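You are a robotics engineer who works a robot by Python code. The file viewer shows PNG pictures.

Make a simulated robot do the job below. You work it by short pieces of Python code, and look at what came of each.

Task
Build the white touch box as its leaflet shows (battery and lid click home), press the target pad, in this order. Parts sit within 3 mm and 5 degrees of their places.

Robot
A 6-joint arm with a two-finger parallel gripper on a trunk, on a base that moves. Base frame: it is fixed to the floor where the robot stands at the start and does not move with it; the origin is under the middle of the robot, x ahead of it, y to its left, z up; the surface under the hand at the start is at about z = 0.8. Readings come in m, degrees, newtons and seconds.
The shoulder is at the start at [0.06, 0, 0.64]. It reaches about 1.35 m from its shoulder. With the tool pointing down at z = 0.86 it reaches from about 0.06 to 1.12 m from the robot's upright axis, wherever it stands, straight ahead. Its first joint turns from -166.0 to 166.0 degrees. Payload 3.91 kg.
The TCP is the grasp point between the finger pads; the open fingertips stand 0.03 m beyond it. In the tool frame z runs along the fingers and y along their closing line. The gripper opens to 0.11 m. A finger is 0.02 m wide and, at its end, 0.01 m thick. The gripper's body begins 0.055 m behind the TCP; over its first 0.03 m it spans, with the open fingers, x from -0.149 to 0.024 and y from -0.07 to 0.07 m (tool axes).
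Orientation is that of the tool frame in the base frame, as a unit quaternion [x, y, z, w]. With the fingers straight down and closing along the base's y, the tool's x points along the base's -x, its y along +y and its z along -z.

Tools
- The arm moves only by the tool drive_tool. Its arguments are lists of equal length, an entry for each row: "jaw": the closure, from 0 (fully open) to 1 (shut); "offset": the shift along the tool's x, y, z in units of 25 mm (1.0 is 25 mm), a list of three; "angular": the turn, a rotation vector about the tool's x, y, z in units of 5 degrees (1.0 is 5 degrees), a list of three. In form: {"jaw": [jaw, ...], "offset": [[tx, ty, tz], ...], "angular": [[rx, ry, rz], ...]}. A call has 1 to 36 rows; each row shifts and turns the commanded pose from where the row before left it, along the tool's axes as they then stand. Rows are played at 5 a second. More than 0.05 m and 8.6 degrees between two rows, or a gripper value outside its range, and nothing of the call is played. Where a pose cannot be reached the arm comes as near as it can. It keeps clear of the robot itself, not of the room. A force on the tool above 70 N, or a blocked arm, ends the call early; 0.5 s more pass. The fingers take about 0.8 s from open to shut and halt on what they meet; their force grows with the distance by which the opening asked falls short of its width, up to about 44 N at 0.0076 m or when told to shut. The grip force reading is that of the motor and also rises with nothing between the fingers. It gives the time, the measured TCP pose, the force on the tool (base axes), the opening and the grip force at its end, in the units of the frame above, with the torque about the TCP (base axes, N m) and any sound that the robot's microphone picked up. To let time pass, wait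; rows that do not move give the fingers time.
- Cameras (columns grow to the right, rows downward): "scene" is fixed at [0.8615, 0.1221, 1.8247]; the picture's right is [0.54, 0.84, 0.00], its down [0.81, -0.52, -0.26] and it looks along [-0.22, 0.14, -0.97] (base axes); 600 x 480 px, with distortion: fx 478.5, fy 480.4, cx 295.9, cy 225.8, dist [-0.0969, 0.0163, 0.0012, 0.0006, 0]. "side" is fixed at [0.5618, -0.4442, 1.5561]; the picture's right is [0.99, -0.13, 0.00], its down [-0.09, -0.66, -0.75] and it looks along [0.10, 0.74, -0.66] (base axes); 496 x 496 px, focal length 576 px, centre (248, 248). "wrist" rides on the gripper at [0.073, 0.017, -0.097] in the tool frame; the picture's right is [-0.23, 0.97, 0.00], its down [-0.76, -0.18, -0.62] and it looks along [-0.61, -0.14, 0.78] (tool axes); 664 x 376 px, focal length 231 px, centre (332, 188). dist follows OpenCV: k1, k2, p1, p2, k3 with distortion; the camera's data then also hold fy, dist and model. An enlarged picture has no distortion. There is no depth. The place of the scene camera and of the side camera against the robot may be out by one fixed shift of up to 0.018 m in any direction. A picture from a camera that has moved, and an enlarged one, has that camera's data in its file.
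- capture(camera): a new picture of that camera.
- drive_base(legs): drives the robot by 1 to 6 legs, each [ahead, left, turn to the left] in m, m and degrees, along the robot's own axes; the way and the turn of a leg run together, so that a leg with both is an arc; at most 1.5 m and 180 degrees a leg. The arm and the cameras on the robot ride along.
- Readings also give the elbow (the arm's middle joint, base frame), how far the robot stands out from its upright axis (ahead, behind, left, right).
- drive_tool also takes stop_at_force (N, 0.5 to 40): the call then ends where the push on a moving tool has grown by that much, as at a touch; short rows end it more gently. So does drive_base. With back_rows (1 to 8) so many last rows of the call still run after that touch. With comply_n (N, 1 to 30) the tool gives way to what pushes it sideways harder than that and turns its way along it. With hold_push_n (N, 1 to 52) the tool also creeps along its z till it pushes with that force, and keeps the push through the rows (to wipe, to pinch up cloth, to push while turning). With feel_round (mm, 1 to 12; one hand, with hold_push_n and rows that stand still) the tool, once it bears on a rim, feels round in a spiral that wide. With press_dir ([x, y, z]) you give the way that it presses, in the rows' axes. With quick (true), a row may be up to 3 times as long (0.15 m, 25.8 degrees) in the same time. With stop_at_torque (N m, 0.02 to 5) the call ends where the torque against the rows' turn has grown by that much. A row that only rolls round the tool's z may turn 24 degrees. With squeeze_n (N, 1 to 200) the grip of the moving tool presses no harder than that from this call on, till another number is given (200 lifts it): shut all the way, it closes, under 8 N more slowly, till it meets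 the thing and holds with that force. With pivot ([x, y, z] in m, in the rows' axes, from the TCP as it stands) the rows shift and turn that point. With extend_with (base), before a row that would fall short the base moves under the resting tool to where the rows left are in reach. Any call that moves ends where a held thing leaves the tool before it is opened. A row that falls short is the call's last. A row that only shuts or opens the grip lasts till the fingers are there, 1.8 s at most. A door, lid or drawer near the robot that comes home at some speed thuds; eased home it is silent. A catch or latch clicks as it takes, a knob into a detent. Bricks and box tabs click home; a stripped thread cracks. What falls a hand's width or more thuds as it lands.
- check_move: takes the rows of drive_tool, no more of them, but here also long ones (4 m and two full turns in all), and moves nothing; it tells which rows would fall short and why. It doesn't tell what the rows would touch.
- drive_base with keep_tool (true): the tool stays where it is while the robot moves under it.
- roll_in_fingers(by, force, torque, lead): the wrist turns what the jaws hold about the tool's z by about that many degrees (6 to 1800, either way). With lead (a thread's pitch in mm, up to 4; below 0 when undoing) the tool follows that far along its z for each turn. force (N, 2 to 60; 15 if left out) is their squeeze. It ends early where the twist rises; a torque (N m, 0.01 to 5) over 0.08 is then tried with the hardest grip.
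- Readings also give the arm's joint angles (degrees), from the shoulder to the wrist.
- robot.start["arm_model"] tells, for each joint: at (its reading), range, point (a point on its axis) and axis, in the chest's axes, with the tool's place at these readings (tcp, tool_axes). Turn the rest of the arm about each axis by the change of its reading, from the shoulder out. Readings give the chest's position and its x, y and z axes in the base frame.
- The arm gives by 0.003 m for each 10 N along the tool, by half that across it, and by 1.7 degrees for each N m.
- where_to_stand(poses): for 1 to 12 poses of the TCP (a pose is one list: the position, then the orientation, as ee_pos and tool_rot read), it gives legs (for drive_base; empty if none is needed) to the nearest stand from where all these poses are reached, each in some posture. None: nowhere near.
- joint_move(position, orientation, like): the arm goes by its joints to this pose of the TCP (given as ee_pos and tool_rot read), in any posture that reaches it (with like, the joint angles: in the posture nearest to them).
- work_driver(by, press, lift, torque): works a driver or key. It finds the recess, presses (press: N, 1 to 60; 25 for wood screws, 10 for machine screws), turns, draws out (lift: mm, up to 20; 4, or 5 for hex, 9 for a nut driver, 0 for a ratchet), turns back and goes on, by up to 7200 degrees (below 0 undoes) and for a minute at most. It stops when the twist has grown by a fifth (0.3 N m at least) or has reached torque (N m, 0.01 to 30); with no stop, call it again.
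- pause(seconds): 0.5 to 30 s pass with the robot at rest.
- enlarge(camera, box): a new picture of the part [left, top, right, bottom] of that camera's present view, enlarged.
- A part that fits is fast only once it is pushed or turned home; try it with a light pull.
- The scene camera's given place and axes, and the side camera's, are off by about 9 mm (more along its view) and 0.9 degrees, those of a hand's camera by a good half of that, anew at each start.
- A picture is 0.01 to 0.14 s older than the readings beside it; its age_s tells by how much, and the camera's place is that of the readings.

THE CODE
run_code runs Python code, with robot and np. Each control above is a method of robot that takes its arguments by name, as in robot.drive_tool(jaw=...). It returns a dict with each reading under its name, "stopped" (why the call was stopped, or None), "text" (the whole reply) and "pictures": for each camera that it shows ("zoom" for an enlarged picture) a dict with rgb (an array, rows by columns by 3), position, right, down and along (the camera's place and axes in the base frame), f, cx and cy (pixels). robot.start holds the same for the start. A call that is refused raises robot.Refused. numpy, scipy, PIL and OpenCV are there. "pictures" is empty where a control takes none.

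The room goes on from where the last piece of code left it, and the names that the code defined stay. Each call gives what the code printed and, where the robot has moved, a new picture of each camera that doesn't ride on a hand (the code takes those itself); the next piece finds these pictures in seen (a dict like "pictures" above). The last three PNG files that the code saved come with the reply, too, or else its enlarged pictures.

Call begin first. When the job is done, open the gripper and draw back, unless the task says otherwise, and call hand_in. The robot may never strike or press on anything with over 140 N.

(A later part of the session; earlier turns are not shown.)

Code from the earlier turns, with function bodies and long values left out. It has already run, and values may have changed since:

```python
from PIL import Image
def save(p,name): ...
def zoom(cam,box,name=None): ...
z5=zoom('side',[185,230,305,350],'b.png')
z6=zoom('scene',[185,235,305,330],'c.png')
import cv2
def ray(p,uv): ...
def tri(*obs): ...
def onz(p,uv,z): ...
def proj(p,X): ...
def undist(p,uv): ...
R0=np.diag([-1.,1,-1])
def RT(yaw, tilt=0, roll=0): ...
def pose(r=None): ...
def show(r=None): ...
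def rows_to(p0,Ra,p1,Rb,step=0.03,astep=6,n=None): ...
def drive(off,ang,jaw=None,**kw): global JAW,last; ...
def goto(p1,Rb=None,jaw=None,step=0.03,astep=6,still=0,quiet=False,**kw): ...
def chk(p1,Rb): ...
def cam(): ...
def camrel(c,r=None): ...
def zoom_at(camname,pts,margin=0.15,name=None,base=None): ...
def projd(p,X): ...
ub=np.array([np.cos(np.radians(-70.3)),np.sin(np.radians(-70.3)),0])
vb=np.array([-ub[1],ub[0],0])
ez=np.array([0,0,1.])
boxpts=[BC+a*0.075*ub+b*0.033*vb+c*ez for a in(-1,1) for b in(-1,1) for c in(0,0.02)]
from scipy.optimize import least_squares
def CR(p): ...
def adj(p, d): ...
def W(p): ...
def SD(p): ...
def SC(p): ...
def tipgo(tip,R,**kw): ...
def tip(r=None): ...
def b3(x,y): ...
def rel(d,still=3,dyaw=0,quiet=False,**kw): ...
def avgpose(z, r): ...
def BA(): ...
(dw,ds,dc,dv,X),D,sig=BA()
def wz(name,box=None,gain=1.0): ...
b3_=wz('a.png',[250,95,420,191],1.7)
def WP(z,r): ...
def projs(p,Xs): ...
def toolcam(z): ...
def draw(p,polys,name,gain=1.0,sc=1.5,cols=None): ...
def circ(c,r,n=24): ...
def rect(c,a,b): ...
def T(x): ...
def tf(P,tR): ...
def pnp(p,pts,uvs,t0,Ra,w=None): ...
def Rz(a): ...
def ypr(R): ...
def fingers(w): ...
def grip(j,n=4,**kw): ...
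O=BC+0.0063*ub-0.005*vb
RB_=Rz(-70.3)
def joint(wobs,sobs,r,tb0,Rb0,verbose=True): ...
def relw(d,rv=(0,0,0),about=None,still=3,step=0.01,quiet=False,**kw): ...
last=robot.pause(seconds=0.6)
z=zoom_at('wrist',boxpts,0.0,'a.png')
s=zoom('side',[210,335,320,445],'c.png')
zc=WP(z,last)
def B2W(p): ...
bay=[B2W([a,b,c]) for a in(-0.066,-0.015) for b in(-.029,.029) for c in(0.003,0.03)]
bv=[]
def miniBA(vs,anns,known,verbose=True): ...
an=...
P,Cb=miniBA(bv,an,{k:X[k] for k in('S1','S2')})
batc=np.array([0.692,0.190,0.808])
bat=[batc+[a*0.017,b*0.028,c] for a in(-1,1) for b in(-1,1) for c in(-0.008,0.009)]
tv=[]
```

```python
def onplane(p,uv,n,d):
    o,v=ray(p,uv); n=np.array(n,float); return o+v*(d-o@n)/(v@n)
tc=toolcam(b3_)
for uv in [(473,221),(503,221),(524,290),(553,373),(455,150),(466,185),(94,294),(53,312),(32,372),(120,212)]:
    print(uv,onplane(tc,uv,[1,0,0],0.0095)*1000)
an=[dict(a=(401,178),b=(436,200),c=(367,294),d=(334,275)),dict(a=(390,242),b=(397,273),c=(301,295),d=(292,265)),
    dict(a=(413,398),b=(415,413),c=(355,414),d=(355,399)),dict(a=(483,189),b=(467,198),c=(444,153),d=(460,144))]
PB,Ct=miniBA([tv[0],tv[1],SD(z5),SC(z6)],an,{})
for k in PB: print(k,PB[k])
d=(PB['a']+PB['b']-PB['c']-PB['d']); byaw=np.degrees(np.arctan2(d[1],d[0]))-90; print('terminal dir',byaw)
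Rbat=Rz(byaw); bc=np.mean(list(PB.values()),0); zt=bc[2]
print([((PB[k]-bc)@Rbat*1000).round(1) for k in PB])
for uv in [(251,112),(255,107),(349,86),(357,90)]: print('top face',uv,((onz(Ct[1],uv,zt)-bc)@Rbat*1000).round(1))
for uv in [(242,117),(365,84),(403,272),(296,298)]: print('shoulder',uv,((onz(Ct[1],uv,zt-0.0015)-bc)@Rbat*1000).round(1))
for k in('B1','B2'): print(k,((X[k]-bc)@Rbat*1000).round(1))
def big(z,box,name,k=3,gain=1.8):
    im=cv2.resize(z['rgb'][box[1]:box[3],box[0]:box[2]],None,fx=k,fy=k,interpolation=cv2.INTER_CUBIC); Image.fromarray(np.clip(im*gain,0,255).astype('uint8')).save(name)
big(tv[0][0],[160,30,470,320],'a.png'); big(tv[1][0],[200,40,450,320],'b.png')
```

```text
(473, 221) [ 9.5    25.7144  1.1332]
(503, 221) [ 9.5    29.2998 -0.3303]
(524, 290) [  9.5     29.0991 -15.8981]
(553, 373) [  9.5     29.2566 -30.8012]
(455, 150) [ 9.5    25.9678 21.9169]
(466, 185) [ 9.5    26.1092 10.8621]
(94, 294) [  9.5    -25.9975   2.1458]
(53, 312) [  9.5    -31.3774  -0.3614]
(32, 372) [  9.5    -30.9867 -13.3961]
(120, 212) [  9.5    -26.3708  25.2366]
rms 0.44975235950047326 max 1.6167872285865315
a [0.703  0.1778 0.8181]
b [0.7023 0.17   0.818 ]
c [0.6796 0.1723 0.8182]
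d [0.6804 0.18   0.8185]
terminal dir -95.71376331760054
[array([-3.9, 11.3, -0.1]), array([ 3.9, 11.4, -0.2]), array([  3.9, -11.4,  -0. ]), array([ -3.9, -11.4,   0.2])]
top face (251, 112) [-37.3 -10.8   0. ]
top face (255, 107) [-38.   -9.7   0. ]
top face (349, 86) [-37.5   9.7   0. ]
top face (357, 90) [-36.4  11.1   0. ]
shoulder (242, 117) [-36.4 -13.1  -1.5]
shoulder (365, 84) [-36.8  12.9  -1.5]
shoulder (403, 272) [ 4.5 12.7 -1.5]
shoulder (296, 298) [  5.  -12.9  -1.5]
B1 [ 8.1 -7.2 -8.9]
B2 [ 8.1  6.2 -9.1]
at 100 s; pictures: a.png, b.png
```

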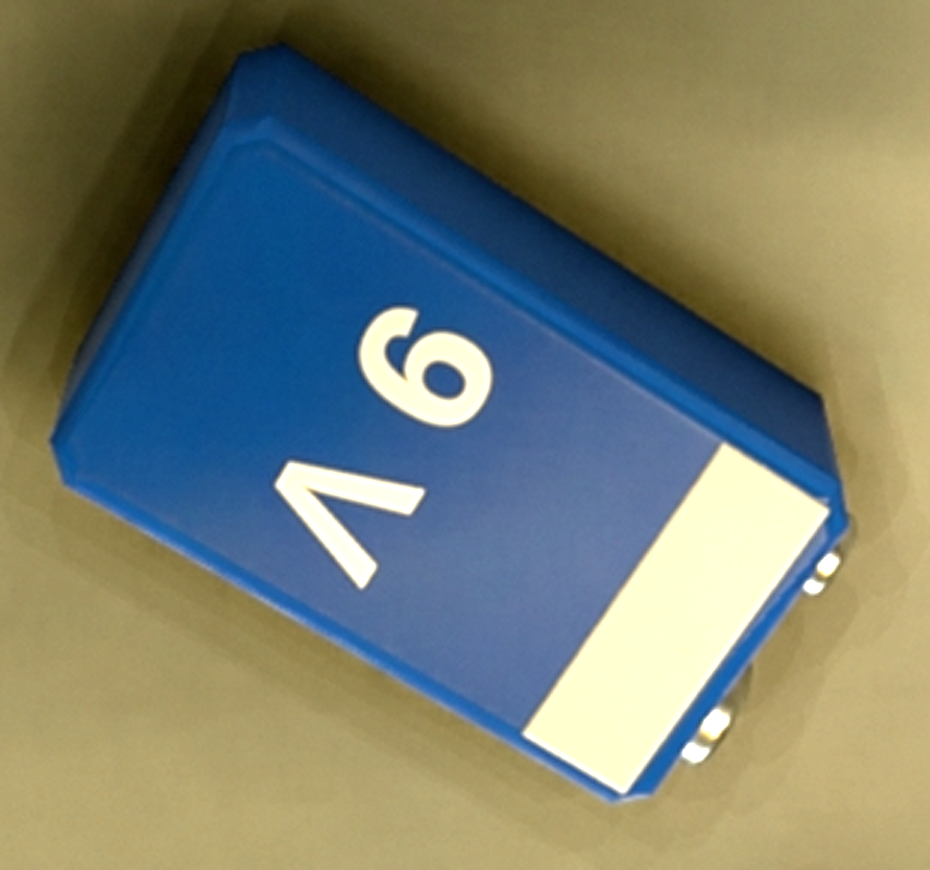

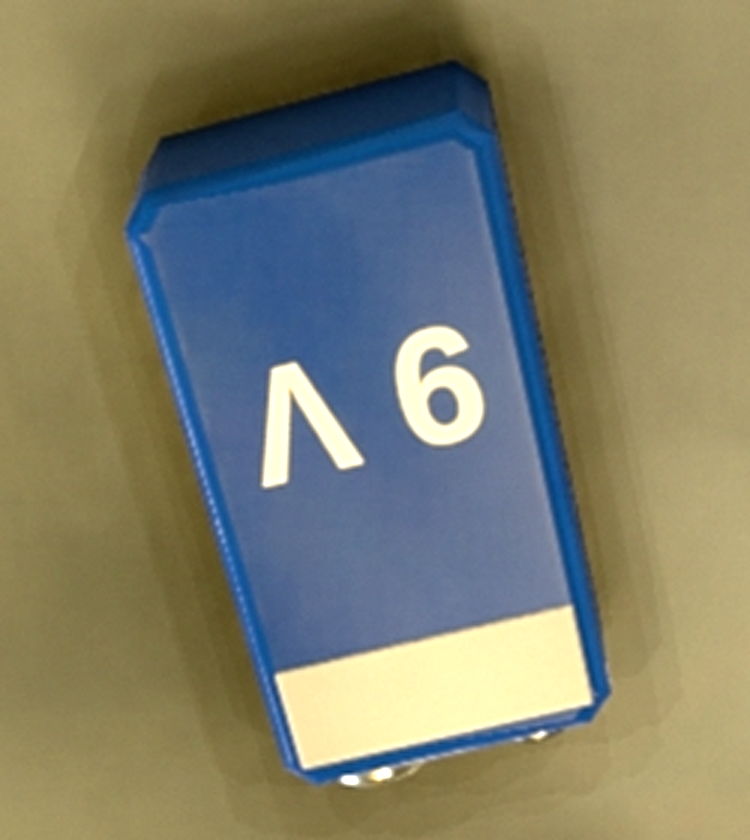

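```python
TM={'a':[.0126,.0113,0],'b':[.0204,.0113,0],'c':[.0204,-.0113,0],'d':[.0126,-.0113,0]}   # battery frame: origin at the middle of the body's top, x toward the terminals
b0=bc-0.0165*Rbat[:,0]; print(b0)
Rq=RT(byaw)
tipgo([b0[0],b0[1],0.83],Rq,jaw=0.6,step=0.015,still=3); print(tip())
g=wz('a.png',[245,90,425,192],1.5); rg=last
```

```text
[0.693  0.1914 0.8182]
t 102.0 p [0.6933 0.1948 0.8608] ypr [-95.92   0.32  -0.18] F [0.0, 0.6, 0.7] T [0.02, -0.01, -0.01] w 0.0599 ff 0.2 stop None
   > mean force: [-0.09, 0.01, -0.52]
[0.6932 0.195  0.8308]
at 102 s; pictures: scene, side, a.png
```

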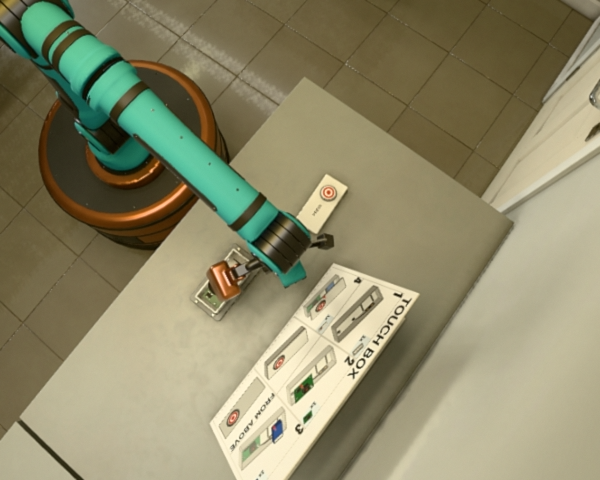

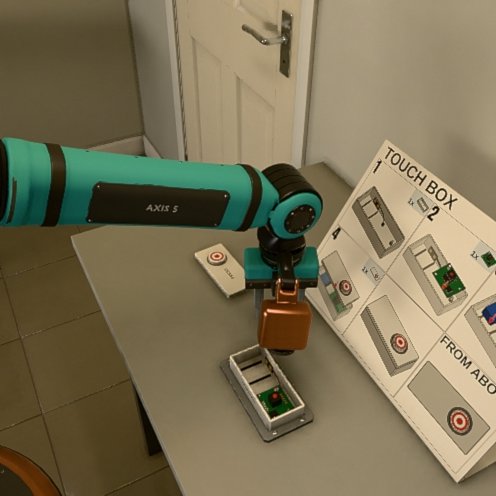

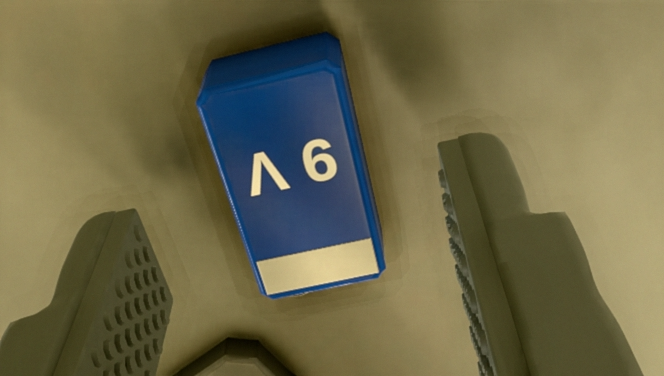

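```python
def unbig(box,k,x,y): return (box[0]+(x+0.5)/k-0.5,box[1]+(y+0.5)/k-0.5)
for k,uv in dict(v1=(262,488),v2=(364,465),v0=(290,363),six=(443,407)).items():
    TM[k]=(onz(Ct[1],unbig([200,40],3,*uv),zt)-b0)@Rbat; print(k,TM[k]*1000)
def batpolys():
    return [rect([0,0,-0.0016],.0227,.01325),rect([0,0,-0.0175],.0227,.01325),rect([.0165,0,0],.0039,.0113)]
def fit_in_tool(z,r,M,ob,tw,Rw,wrot=0.003):
    tc=toolcam(z); p,R=pose(r)
    (t,Rt),e=pnp(tc,[M[k] for k in ob],np.array(list(ob.values()),float),R.T@(tw-p),R.T@Rw,w=np.r_[[0.003]*3,wrot,wrot,1])
    print('in tool',(t*1000).round(2),'rms',round(e,2),'world',p+R@t,ypr(R@Rt),'tool',ypr(R@R0))
    return t,Rt,tc
t,Rt,tc=fit_in_tool(g,rg,TM,dict(a=(370,238),b=(378.5,273),c=(267,295),d=(256,262),v1=(250,196),v2=(290,188),v0=(260,152),six=(320,167)),b0,Rbat)
draw(tc,fingers(0.055)+[tf(P_,(t,Rt)) for P_ in batpolys()],'a.png',1.5)
```

```text
v1 [-1.263  -8.6672  0.    ]
v2 [-1.1685 -1.0905  0.    ]
v0 [-9.3163 -4.3801  0.    ]
six [-3.8626  5.3733  0.    ]
in tool [-0.35 -0.93 41.7 ] rms 0.43 world [0.6922 0.1948 0.8191] [-95.73  -0.02  -0.01] tool [-95.92   0.32  -0.18]
at 102 s; pictures: a.png
```

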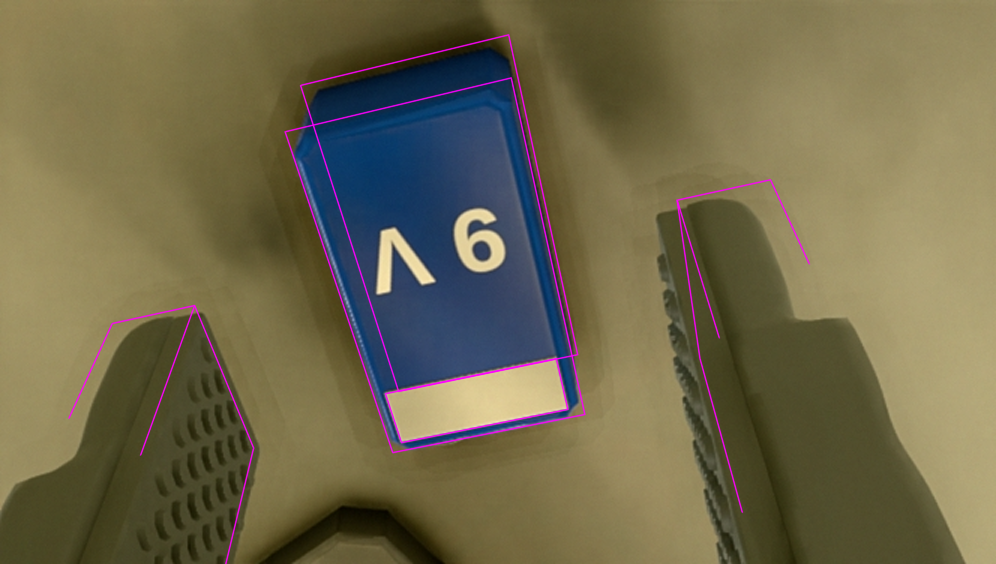

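```python
p,R=pose()
relw(R@np.array([0.0,-0.0009,0]),still=2,quiet=True)
relw(-0.0205*ez,step=0.003,stop_at_force=4,still=2); print(tip())
grip(1.0,n=8,squeeze_n=30)
relw(0.01*ez,step=0.004,still=0)
relw(0.055*ez,step=0.02,still=2)
g=wz('a.png',[245,90,425,192],1.5); rg=last
s=zoom('side',[230,250,330,350],'c.png')
```

```text
t 105.2 p [0.6951 0.1922 0.8399] ypr [-95.84   0.07  -0.25] F [0.0, -0.9, -0.1] T [0.01, 0.03, 0.01] w 0.0441 ff 0.1 stop None
   > mean force: [0.08, 0.36, 0.3]
[0.695  0.1922 0.8099]
t 107.6 p [0.6922 0.1924 0.8401] ypr [-95.84   0.48  -0.19] F [0.3, -0.6, 1.2] T [-0.04, -0.01, -0.01] w 0.0252 ff 26.2 stop None
   > mean force: [0.09, -0.04, 0.53]
t 108.6 p [0.6932 0.193  0.8495] ypr [-95.84   0.39  -0.26] F [0.1, 0.0, -0.5] T [0.0, 0.05, -0.05] w 0.0252 ff 26.3 stop None
t 109.7 p [0.6921 0.1921 0.9036] ypr [-95.84   0.39  -0.26] F [0.3, -0.7, -1.3] T [0.0, 0.0, 0.0] w 0.0252 ff 26.5 stop None
   > mean force: [-0.26, -0.31, -0.04]
at 110 s; pictures: scene, side, a.png, c.png
```

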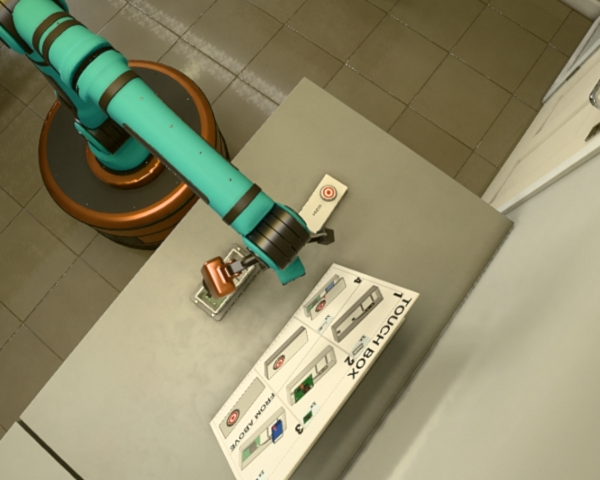

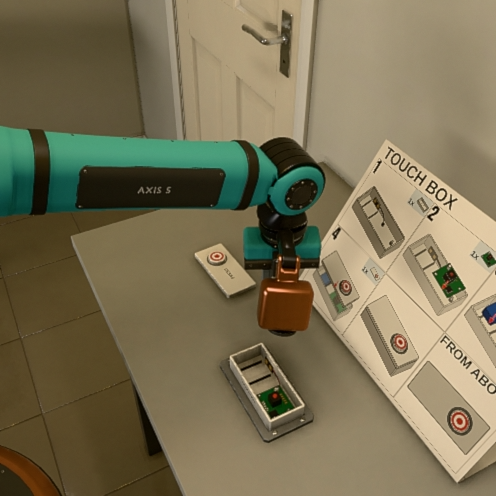

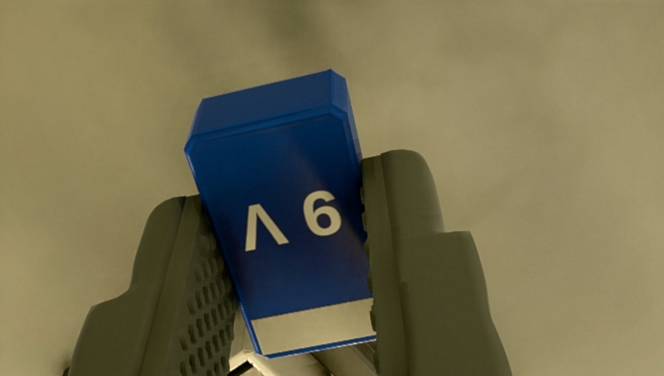

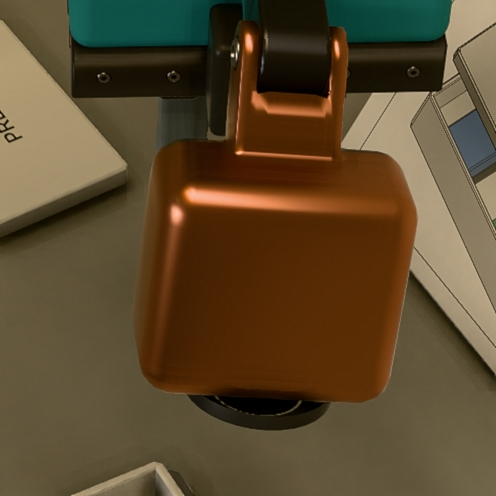

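```python
t,Rt,tc=fit_in_tool(g,rg,TM,dict(c=(262,354),d=(251,320),v1=(245,251),v2=(289,243),v0=(256,205),six=(322,221)),tip()+0.0085*ez,Rbat)
tbat,Rbt=t,Rt
c=B2W([-0.0337,-0.0015,0.075])
tipgo(c,RT(-90),step=0.02,quiet=True)
tipgo(c,RT(19.7),astep=6,quiet=True)
tipgo(B2W([-0.0337,-0.0015,0.046]),RT(19.7),step=0.01,still=3)
g=wz('a.png',[235,90,435,203],1.5); rg=last
s=zoom('side',[215,315,295,405],'c.png')
s2=zoom('scene',[200,230,290,302],'b.png')
```

```text
in tool [-1.11 -0.89 23.17] rms 0.46 world [0.691  0.1913 0.8804] [-96.35   0.    -0.01] tool [-95.84   0.39  -0.26]
t 117.0 p [0.6406 0.0986 0.8772] ypr [19.92 -0.21 -0.15] F [0.1, 0.1, -0.4] T [0.01, 0.04, -0.03] w 0.0252 ff 26.3 stop None
   > mean force: [0.14, -0.17, -0.71]
at 117 s; pictures: scene, side, a.png, c.png, b.png
```

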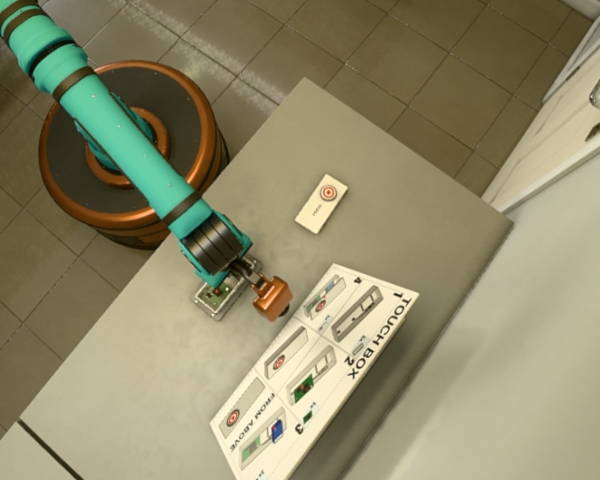

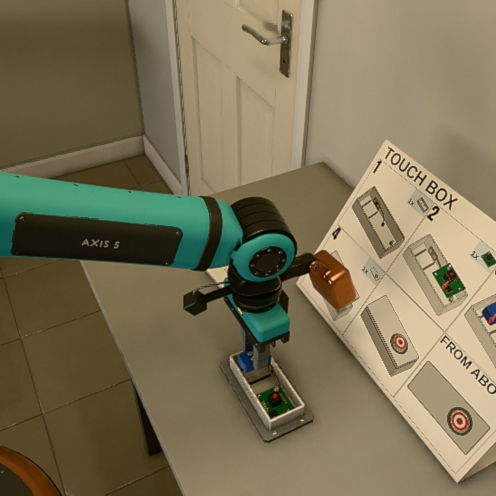

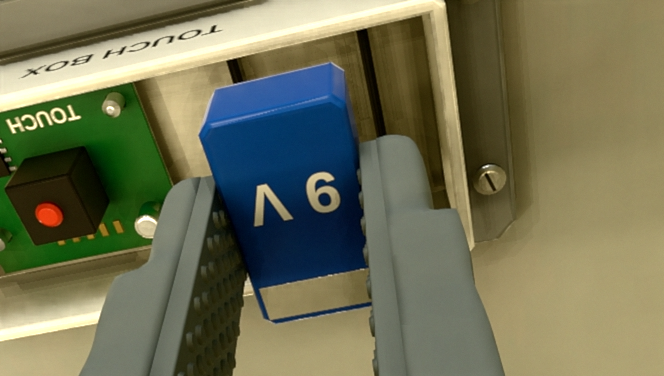

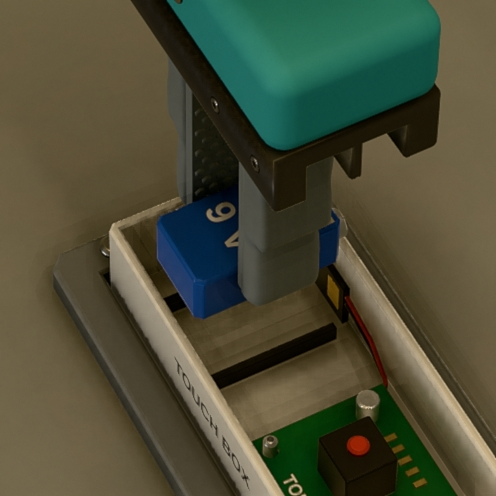

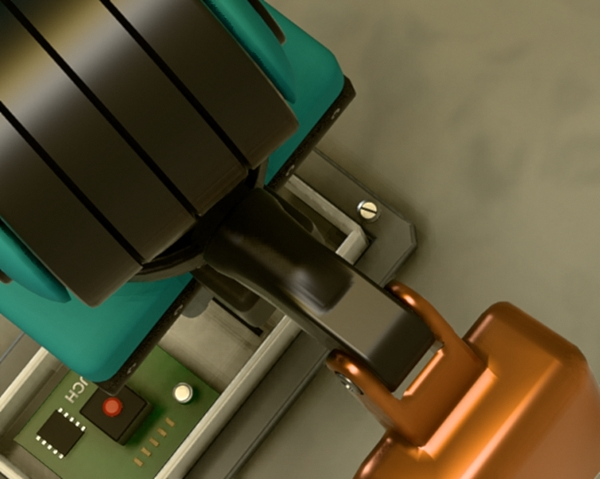

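```python
DV=0.0006   # the box has shifted in its cradle
X['p1']=X['P1']+DV*vb; X['p2']=X['P2']+DV*vb
X['rb']=B2W([0.028,DV,0.0082+0.0173]); X['cap']=B2W([0.0109,0.013+DV,0.0082+0.0077])
PM=TM
pb=joint([(g,dict(S2=(490,179),p1=(111,108),rb=(48,215),cap=(146,226)),dict(c=(272,319),d=(260,289),v1=(254,227),v2=(293,220),v0=(263,185),six=(322,199)))],
 [(s,dict(p1=(270,440),rb=(358,444),cap=(367,399)),dict(six=(226,210)))],rg,tbat,Rbt)
def octa(x0,x1,hw,c,z): return np.array([[x0+c,-hw,z],[x1-c,-hw,z],[x1,-hw+c,z],[x1,hw-c,z],[x1-c,hw,z],[x0+c,hw,z],[x0,hw-c,z],[x0,-hw+c,z],[x0+c,-hw,z]])
def batpolys(x0=-0.022,x1=0.0225,hw=0.013,H=0.017):
    o=[octa(x0,x1,hw,0.002,-0.0015),octa(x0,x1,hw,0.002,-H),rect([.0165,0,0],.0039,.0113)]
    for y,r in((-.0065,.004),(.0065,.003)): o.append(np.array([[x1+0.0025,y+r*np.cos(a),-H/2+r*np.sin(a)] for a in np.linspace(0,6.283,17)]))
    return o
def boxpolys(dv=0.0006):
    o=[rect([0,dv,0.03],.0645,.0285),rect([0,dv,0.03],.062,.026),rect([-.0192,dv,0.009],.0008,.02),rect([-.0482,dv,0.009],.0008,.02),rect([-.0338,dv+.025,0.0195],.012,.001)]
    return [tf(p_,(O,RB_)) for p_ in o]
draw(WP(g,rg),[tf(P_,pb) for P_ in batpolys()]+boxpolys(),'a.png',1.5)
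draw(SD(s),[tf(P_,pb) for P_ in batpolys()]+boxpolys(),'b.png',1.5,sc=2)
```

```text
res [-0.1  0.7 -1.   1.6 -0.1 -1.4  1.6 -0.7 -0.3  0.2  0.7 -0.  -1.   0.3 -0.3 -0.6 -0.1 -0.4  1.4  0.4  0.5 -0.7 -0.7  0.9 -0.2 -0.1  0.3  0.1]
cam shift [ 0.6858 -0.2509  0.1754 -0.0258  0.3331  0.8318] [ 0.3595 -0.5147]
part in box mm [-31.69  -0.83  54.69] ypr [90.75  0.37  0.29] sig [0.26 0.19 0.43] [1.36 0.74 0.42]
at 117 s; pictures: a.png, b.png
```

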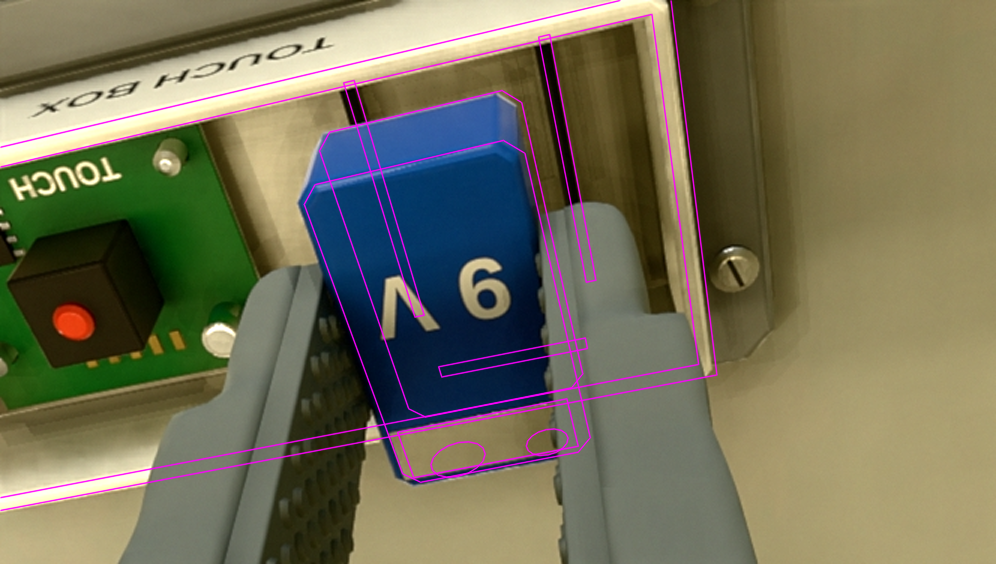

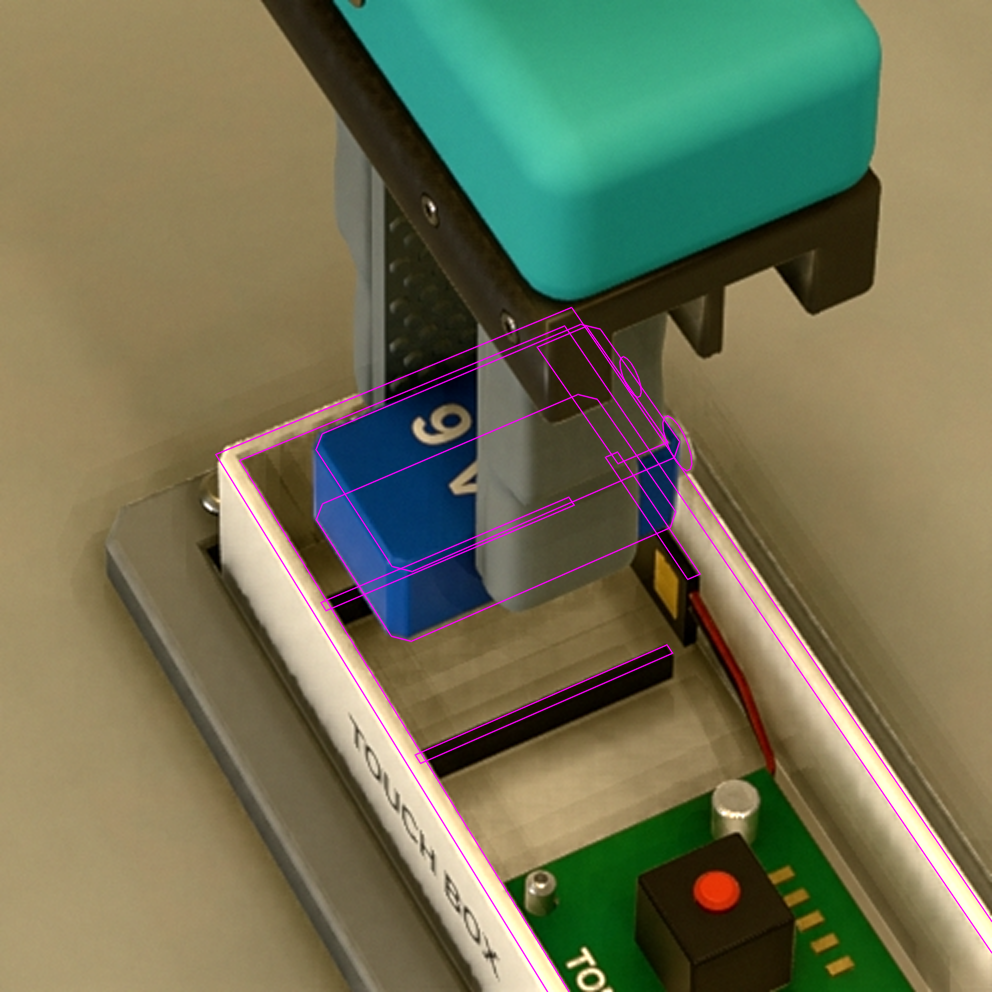

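```python
p,R=pose(rg); tbat=R.T@(pb[0]-p); Rbt=R.T@pb[1]
relw(-0.0021*ub-0.0007*vb-0.003*ez,rv=(0,0,-0.6),about=pb[0],still=2)
relw(-0.016*ez,step=0.002,stop_at_force=3,still=3)
g=wz('a.png',[235,85,435,198],1.3); rg=last
s=zoom('side',[215,325,295,415],'c.png')
```

```text
t 117.8 p [0.64   0.1009 0.8735] ypr [19.34  0.19  0.26] F [0.7, -0.3, -0.3] T [0.04, 0.02, -0.02] w 0.0252 ff 26.5 stop None
   > mean force: [-0.09, -0.11, -0.63]
t 120.4 p [0.6384 0.1008 0.856 ] ypr [19.34  0.19  0.26] F [-0.5, -0.1, 0.0] T [-0.01, -0.01, -0.02] w 0.0252 ff 26.6 stop None
   > mean force: [-0.24, 0.09, -0.49]
at 120 s; pictures: scene, side, a.png, c.png
```

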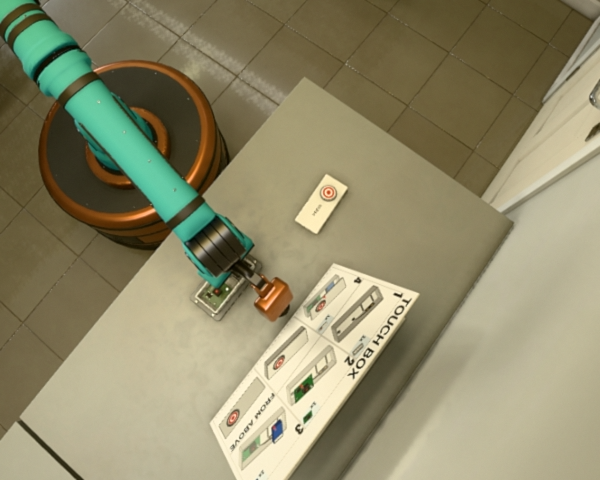

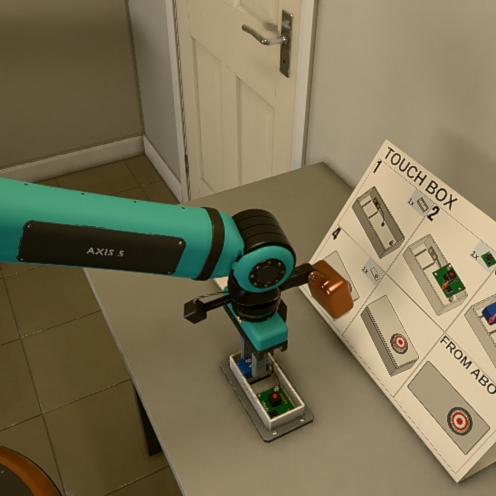

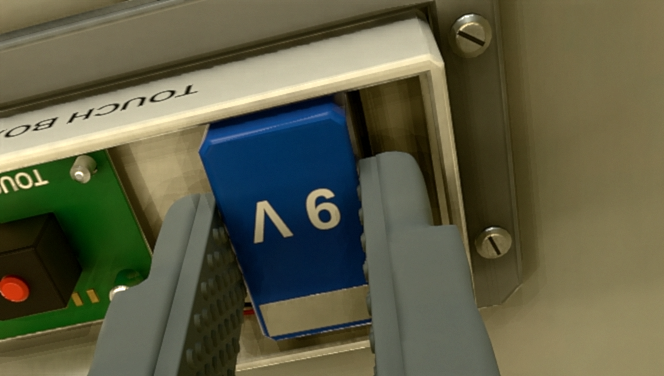

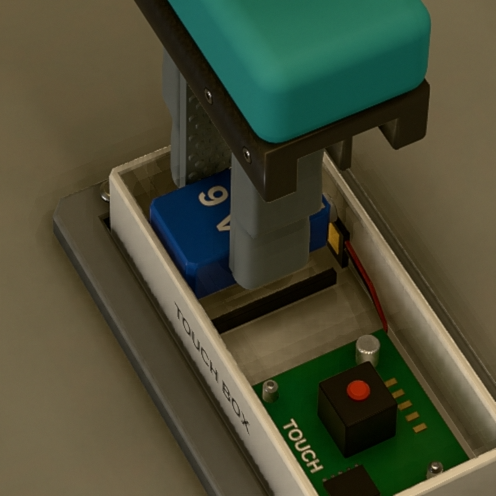

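```python
pb=joint([(g,dict(S1=(472,38),S2=(494,243),p1=(80,176),rb=(13,289)),dict(c=(272,336),d=(260,306),v1=(254,243),v2=(293,236),v0=(263,201),six=(322,215.5)))],
 [(s,dict(p1=(270,385),rb=(358,389),cap=(367,344)),dict(six=(219,193)))],rg,tbat,Rbt)
draw(WP(g,rg),[tf(P_,pb) for P_ in batpolys()]+boxpolys(),'a.png',1.5)
draw(SD(s),[tf(P_,pb) for P_ in batpolys()]+boxpolys(),'b.png',1.5,sc=2)
```

```text
res [-2.  -1.2  0.9  1.4 -0.2 -0.4  0.4 -0.3 -0.3  0.1  0.7 -0.4 -1.   0.7 -0.2 -0.1 -0.  -0.2  1.6  0.6  0.8 -1.  -0.4  0.5  0.2 -0.4 -0.7  1.2]
cam shift [ 0.3354 -0.0935 -0.9055  0.018   0.703  -0.2132] [ 0.6896 -0.6564]
part in box mm [-34.1   -2.12  35.13] ypr [90.31  0.32  1.1 ] sig [0.29 0.17 0.5 ] [1.41 0.74 0.42]
at 120 s; pictures: a.png, b.png
```

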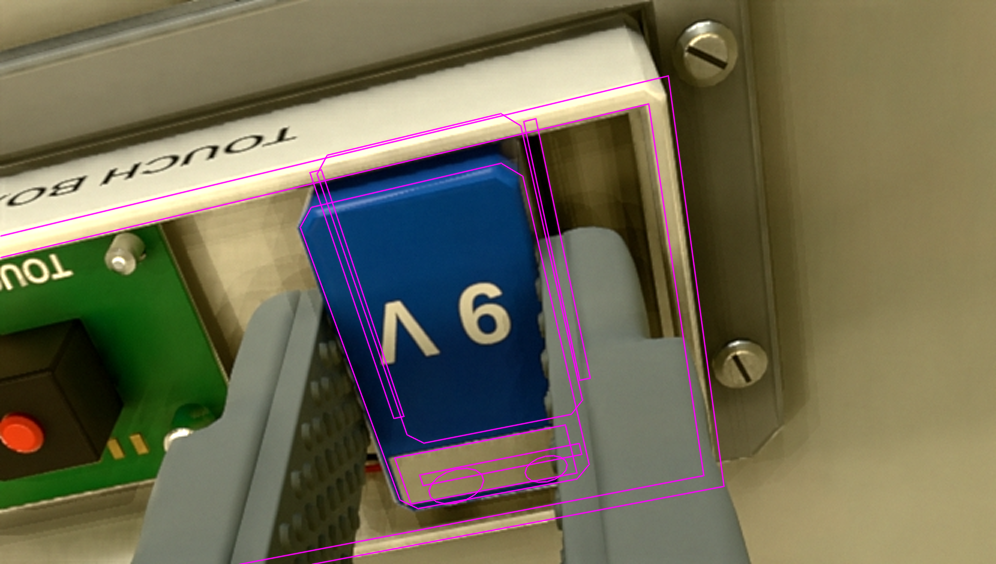

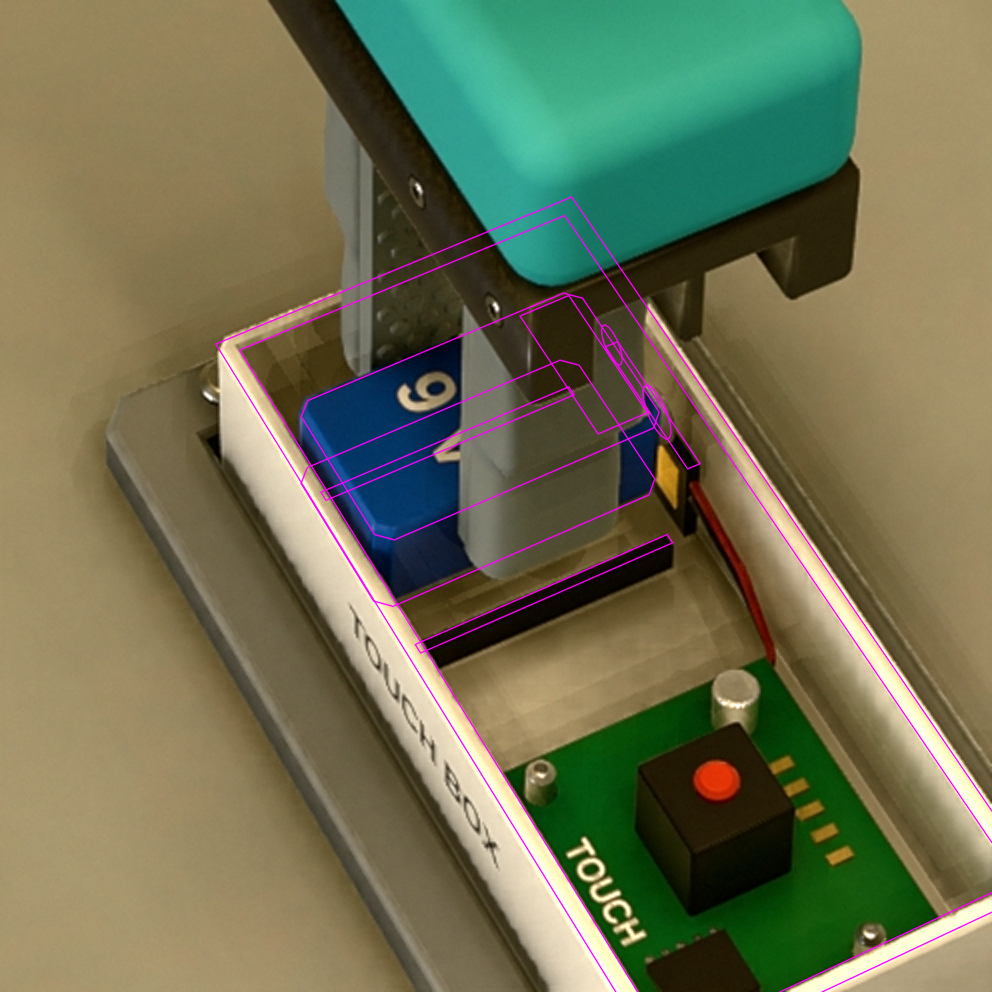

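```python
relw(0.0003*ub+0.0005*vb-0.002*ez,step=0.001,stop_at_force=4,still=0)
relw(-0.015*ez,step=0.001,stop_at_force=4,still=0); print(tip())
last=robot.pause(seconds=0.6); show()
g=wz('a.png',[235,85,435,198],1.3); rg=last
s=zoom('side',[215,325,295,415],'c.png')
```

```text
t 121.4 p [0.6399 0.1007 0.8552] ypr [19.23  0.19  0.26] F [-1.4, -0.1, 0.4] T [0.0, 0.03, -0.03] w 0.0252 ff 26.1 stop None
t 123.9 p [0.6401 0.0992 0.8492] ypr [19.34  0.19  0.26] F [-1.4, -0.2, -2.0] T [0.01, 0.03, -0.02] w 0.0252 ff 26.2 stop stopped in row 10: the force on the tool changed by as much as was asked; the commanded pose now lies on the row's line, as far along as the tool got
[0.64   0.0993 0.8192]
t 124.5 p [0.6401 0.0992 0.8494] ypr [19.34  0.19  0.26] F [0.0, -0.4, -0.9] T [0.0, 0.02, -0.03] w 0.0252 ff 26.1 stop None
   > mean force: [-0.62, -0.08, -1.44]
at 125 s; pictures: scene, side, a.png, c.png
```

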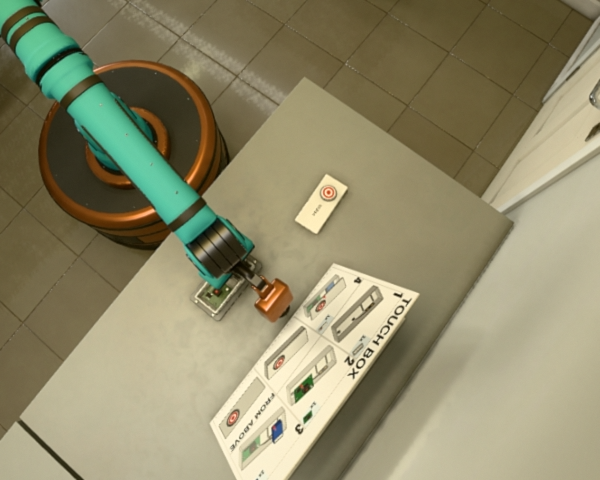

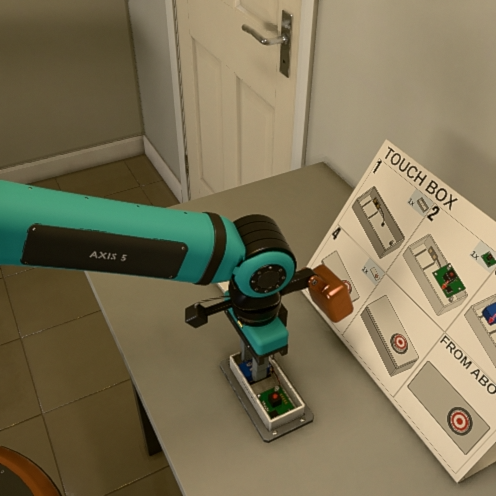

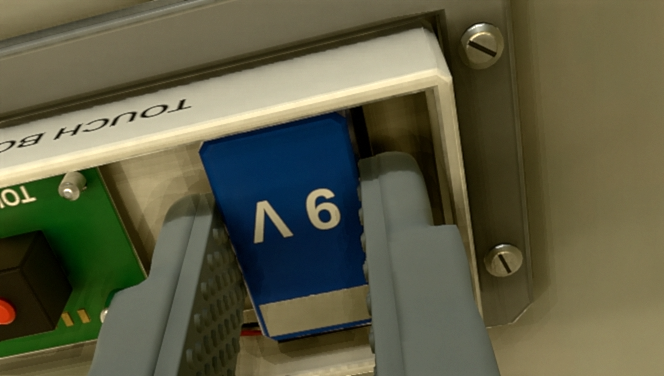

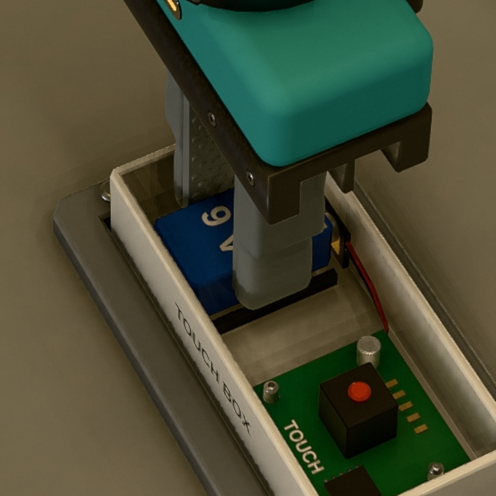

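```python
pb=joint([(g,dict(S1=(483,47),S2=(504,261),p1=(67,192)),dict(c=(272,336),d=(260,306),v1=(254,243),v2=(293,236),v0=(263,201),six=(322,215.5)))],
 [(s,dict(p1=(271,386),rb=(359,391),cap=(368,346)),dict(six=(222,213)))],rg,tbat,Rbt)
sz=zoom('side',[245,355,285,395],None)
draw(WP(g,rg),[tf(P_,pb) for P_ in batpolys()]+boxpolys(),'a.png',1.5)
big(sz,[0,0,496,496],'b.png',k=1.5,gain=2.2)
draw(SD(sz),[tf(P_,pb) for P_ in batpolys()]+boxpolys(),'c.png',2.2,sc=1.5)
```

```text
res [-3.  -1.2  0.4  1.   1.1 -0.5 -0.3  0.1  0.6 -0.3 -1.1  0.7 -0.1 -0.1 -0.1 -0.3  1.9  0.5  0.7 -0.5 -0.5  0.1  0.  -0.9 -0.6  1. ]
cam shift [ 0.547  -1.3024  1.0472  0.0493  0.828  -0.3011] [1.5759 0.9141]
part in box mm [-33.82  -1.53  26.8 ] ypr [90.34  0.73  1.27] sig [0.28 0.19 0.5 ] [1.4  0.73 0.42]
at 125 s; pictures: a.png, b.png, c.png
```

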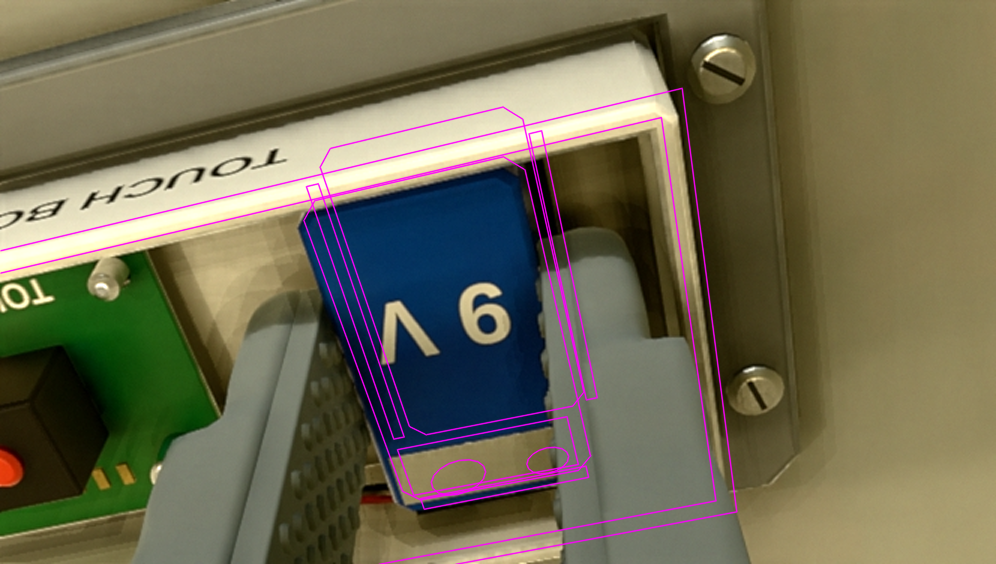

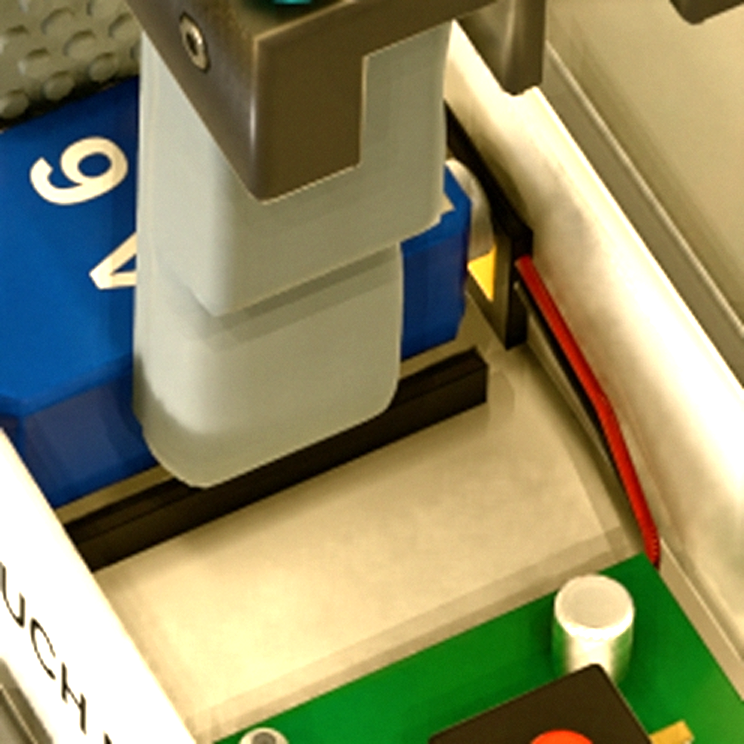

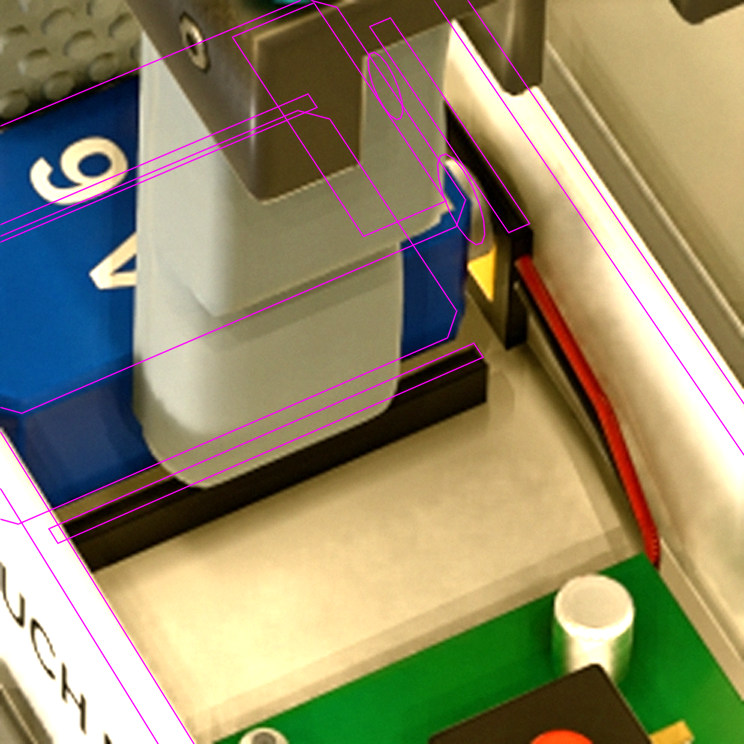

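```python
r=relw(-0.011*ez,step=0.001,stop_at_force=12,still=0); print(tip()); print(r['text'])
last=robot.pause(seconds=0.6); show()
g=wz('a.png',[235,85,435,198],1.3); rg=last
s=zoom('side',[215,325,295,415],'c.png')
sz=zoom('side',[245,355,285,395],None); big(sz,[0,0,496,496],'b.png',k=1.5,gain=2.2)
```

```text
t 127.1 p [0.6395 0.101  0.8426] ypr [19.45  0.    0.  ] F [1.2, -0.5, 9.1] T [-0.02, -0.02, -0.01] w 0.0252 ff 26.7 stop None
   > heard: snap
[0.6395 0.101  0.8126]
time: 127.1
ee_pos: [0.6395, 0.101, 0.8426]
tool_rot: [-0.169, 0.986, 0.0, 0.0]
wrist_force: [1.2, -0.5, 9.1]
torque: [-0.02, -0.02, -0.01]
gripper_width: 0.0252
finger_force: 26.7
joint angles: [-9.8, 2.0, 0.0, 112.0, 0.1, 65.9, -9.6]
elbow: [0.126, 0.0121, 1.2313]
joints allow a turn about the tool's z of: [180.0, -160.0]
robot x, y, heading: [-0.0023, -0.0019, -0.0]
stands out: [0.795, 0.305, 0.305, 0.305]
chest position: [0.0619, 0.0001, 0.6393]
chest axes: [[1.0, 0.0, -0.0026], [0.0, 1.0, -0.0003], [0.0026, 0.0003, 1.0]]
heard: snap
t 127.7 p [0.6394 0.101  0.8426] ypr [19.45  0.    0.  ] F [0.6, -0.4, 9.2] T [-0.03, -0.02, 0.01] w 0.0252 ff 26.5 stop None
   > mean force: [0.39, -0.28, 10.48]
at 128 s; pictures: scene, side, a.png, c.png, b.png
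```

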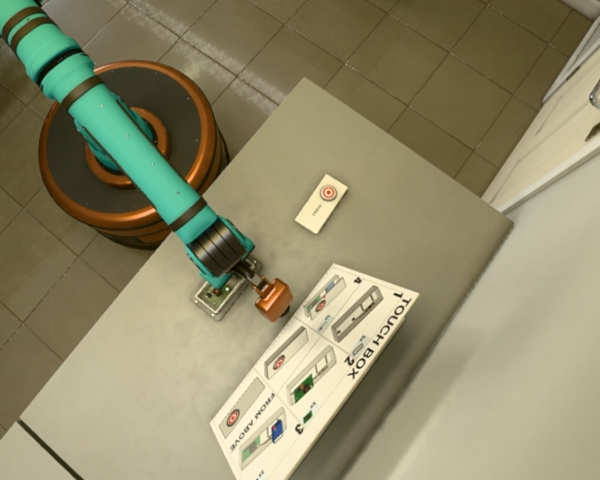

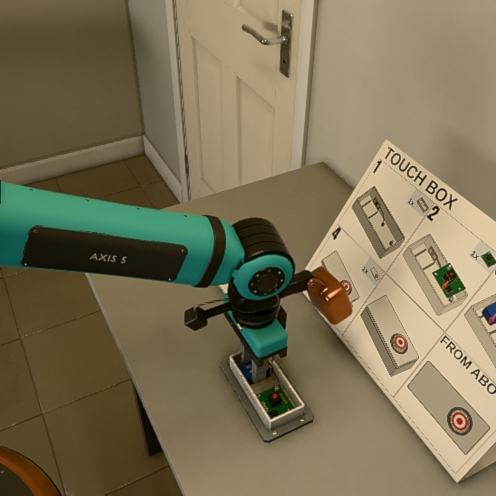

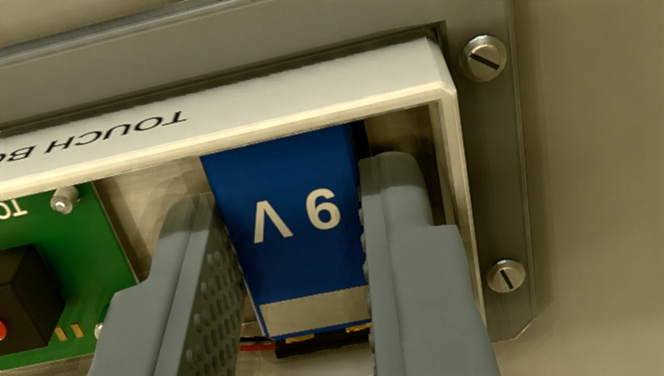

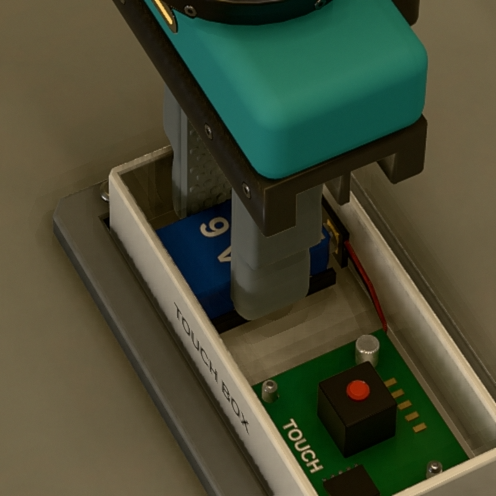

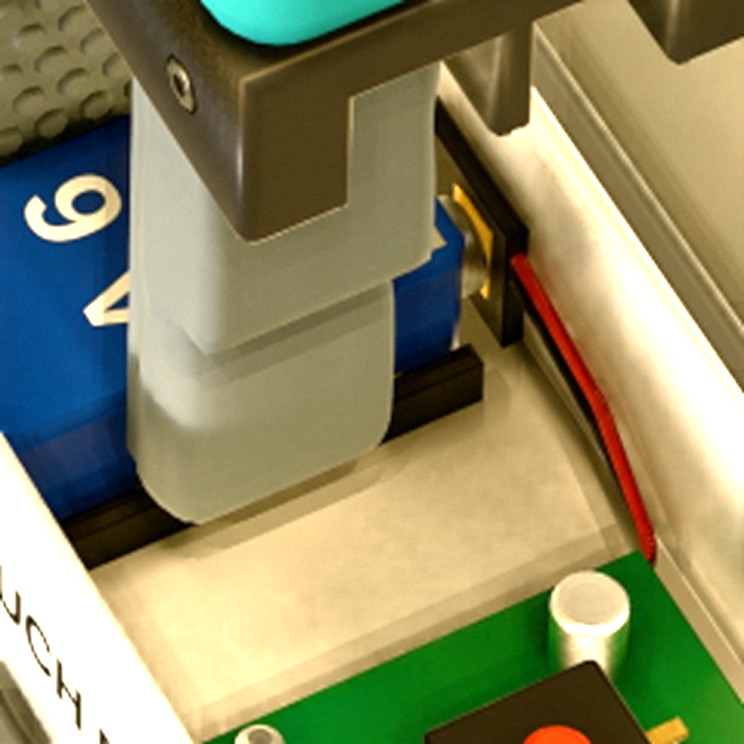

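```python
relw(0.0027*ez,step=0.001,still=3)
grip(0.722,n=5)
relw(0.025*ez,step=0.003,stop_at_force=5,still=0)
relw(0.05*ez,step=0.02,still=0,jaw=0.0)
R=RT(19.7); tipgo(B2W([0,0,0.09]),R,still=3)
fv=[(zoom_at('wrist',boxpts,0.0,'a.png'),last)]
sbox=zoom('side',[210,335,320,445],'c.png')
```

```text
t 129.0 p [0.6397 0.1008 0.8426] ypr [19.45  0.09  0.13] F [-1.8, 1.3, 3.5] T [0.03, -0.06, -0.03] w 0.0252 ff 26.5 stop None
   > mean force: [-2.04, 1.45, 2.95]
t 130.4 p [0.6392 0.0989 0.8417] ypr [19.45  0.19  0.26] F [-0.4, -0.1, 0.7] T [0.01, 0.04, 0.02] w 0.0312 ff 0.1 stop None
   > mean force: [-0.48, 0.27, 0.8]
t 132.6 p [0.6387 0.1012 0.8667] ypr [19.45  0.07  0.25] F [0.5, 0.7, 0.4] T [0.0, 0.03, -0.01] w 0.0312 ff 0.0 stop None
t 133.7 p [0.6405 0.1005 0.9158] ypr [19.34  0.07  0.25] F [0.4, 0.3, -0.1] T [0.02, -0.02, 0.01] w 0.1101 ff 0.0 stop None
t 134.8 p [0.6521 0.0667 0.9212] ypr [19.92 -0.21 -0.15] F [-0.4, 0.2, 0.3] T [0.01, -0.02, 0.01] w 0.1101 ff 0.1 stop None
   > mean force: [-0.04, -0.51, -0.05]
at 135 s; pictures: scene, side, a.png, c.png
```

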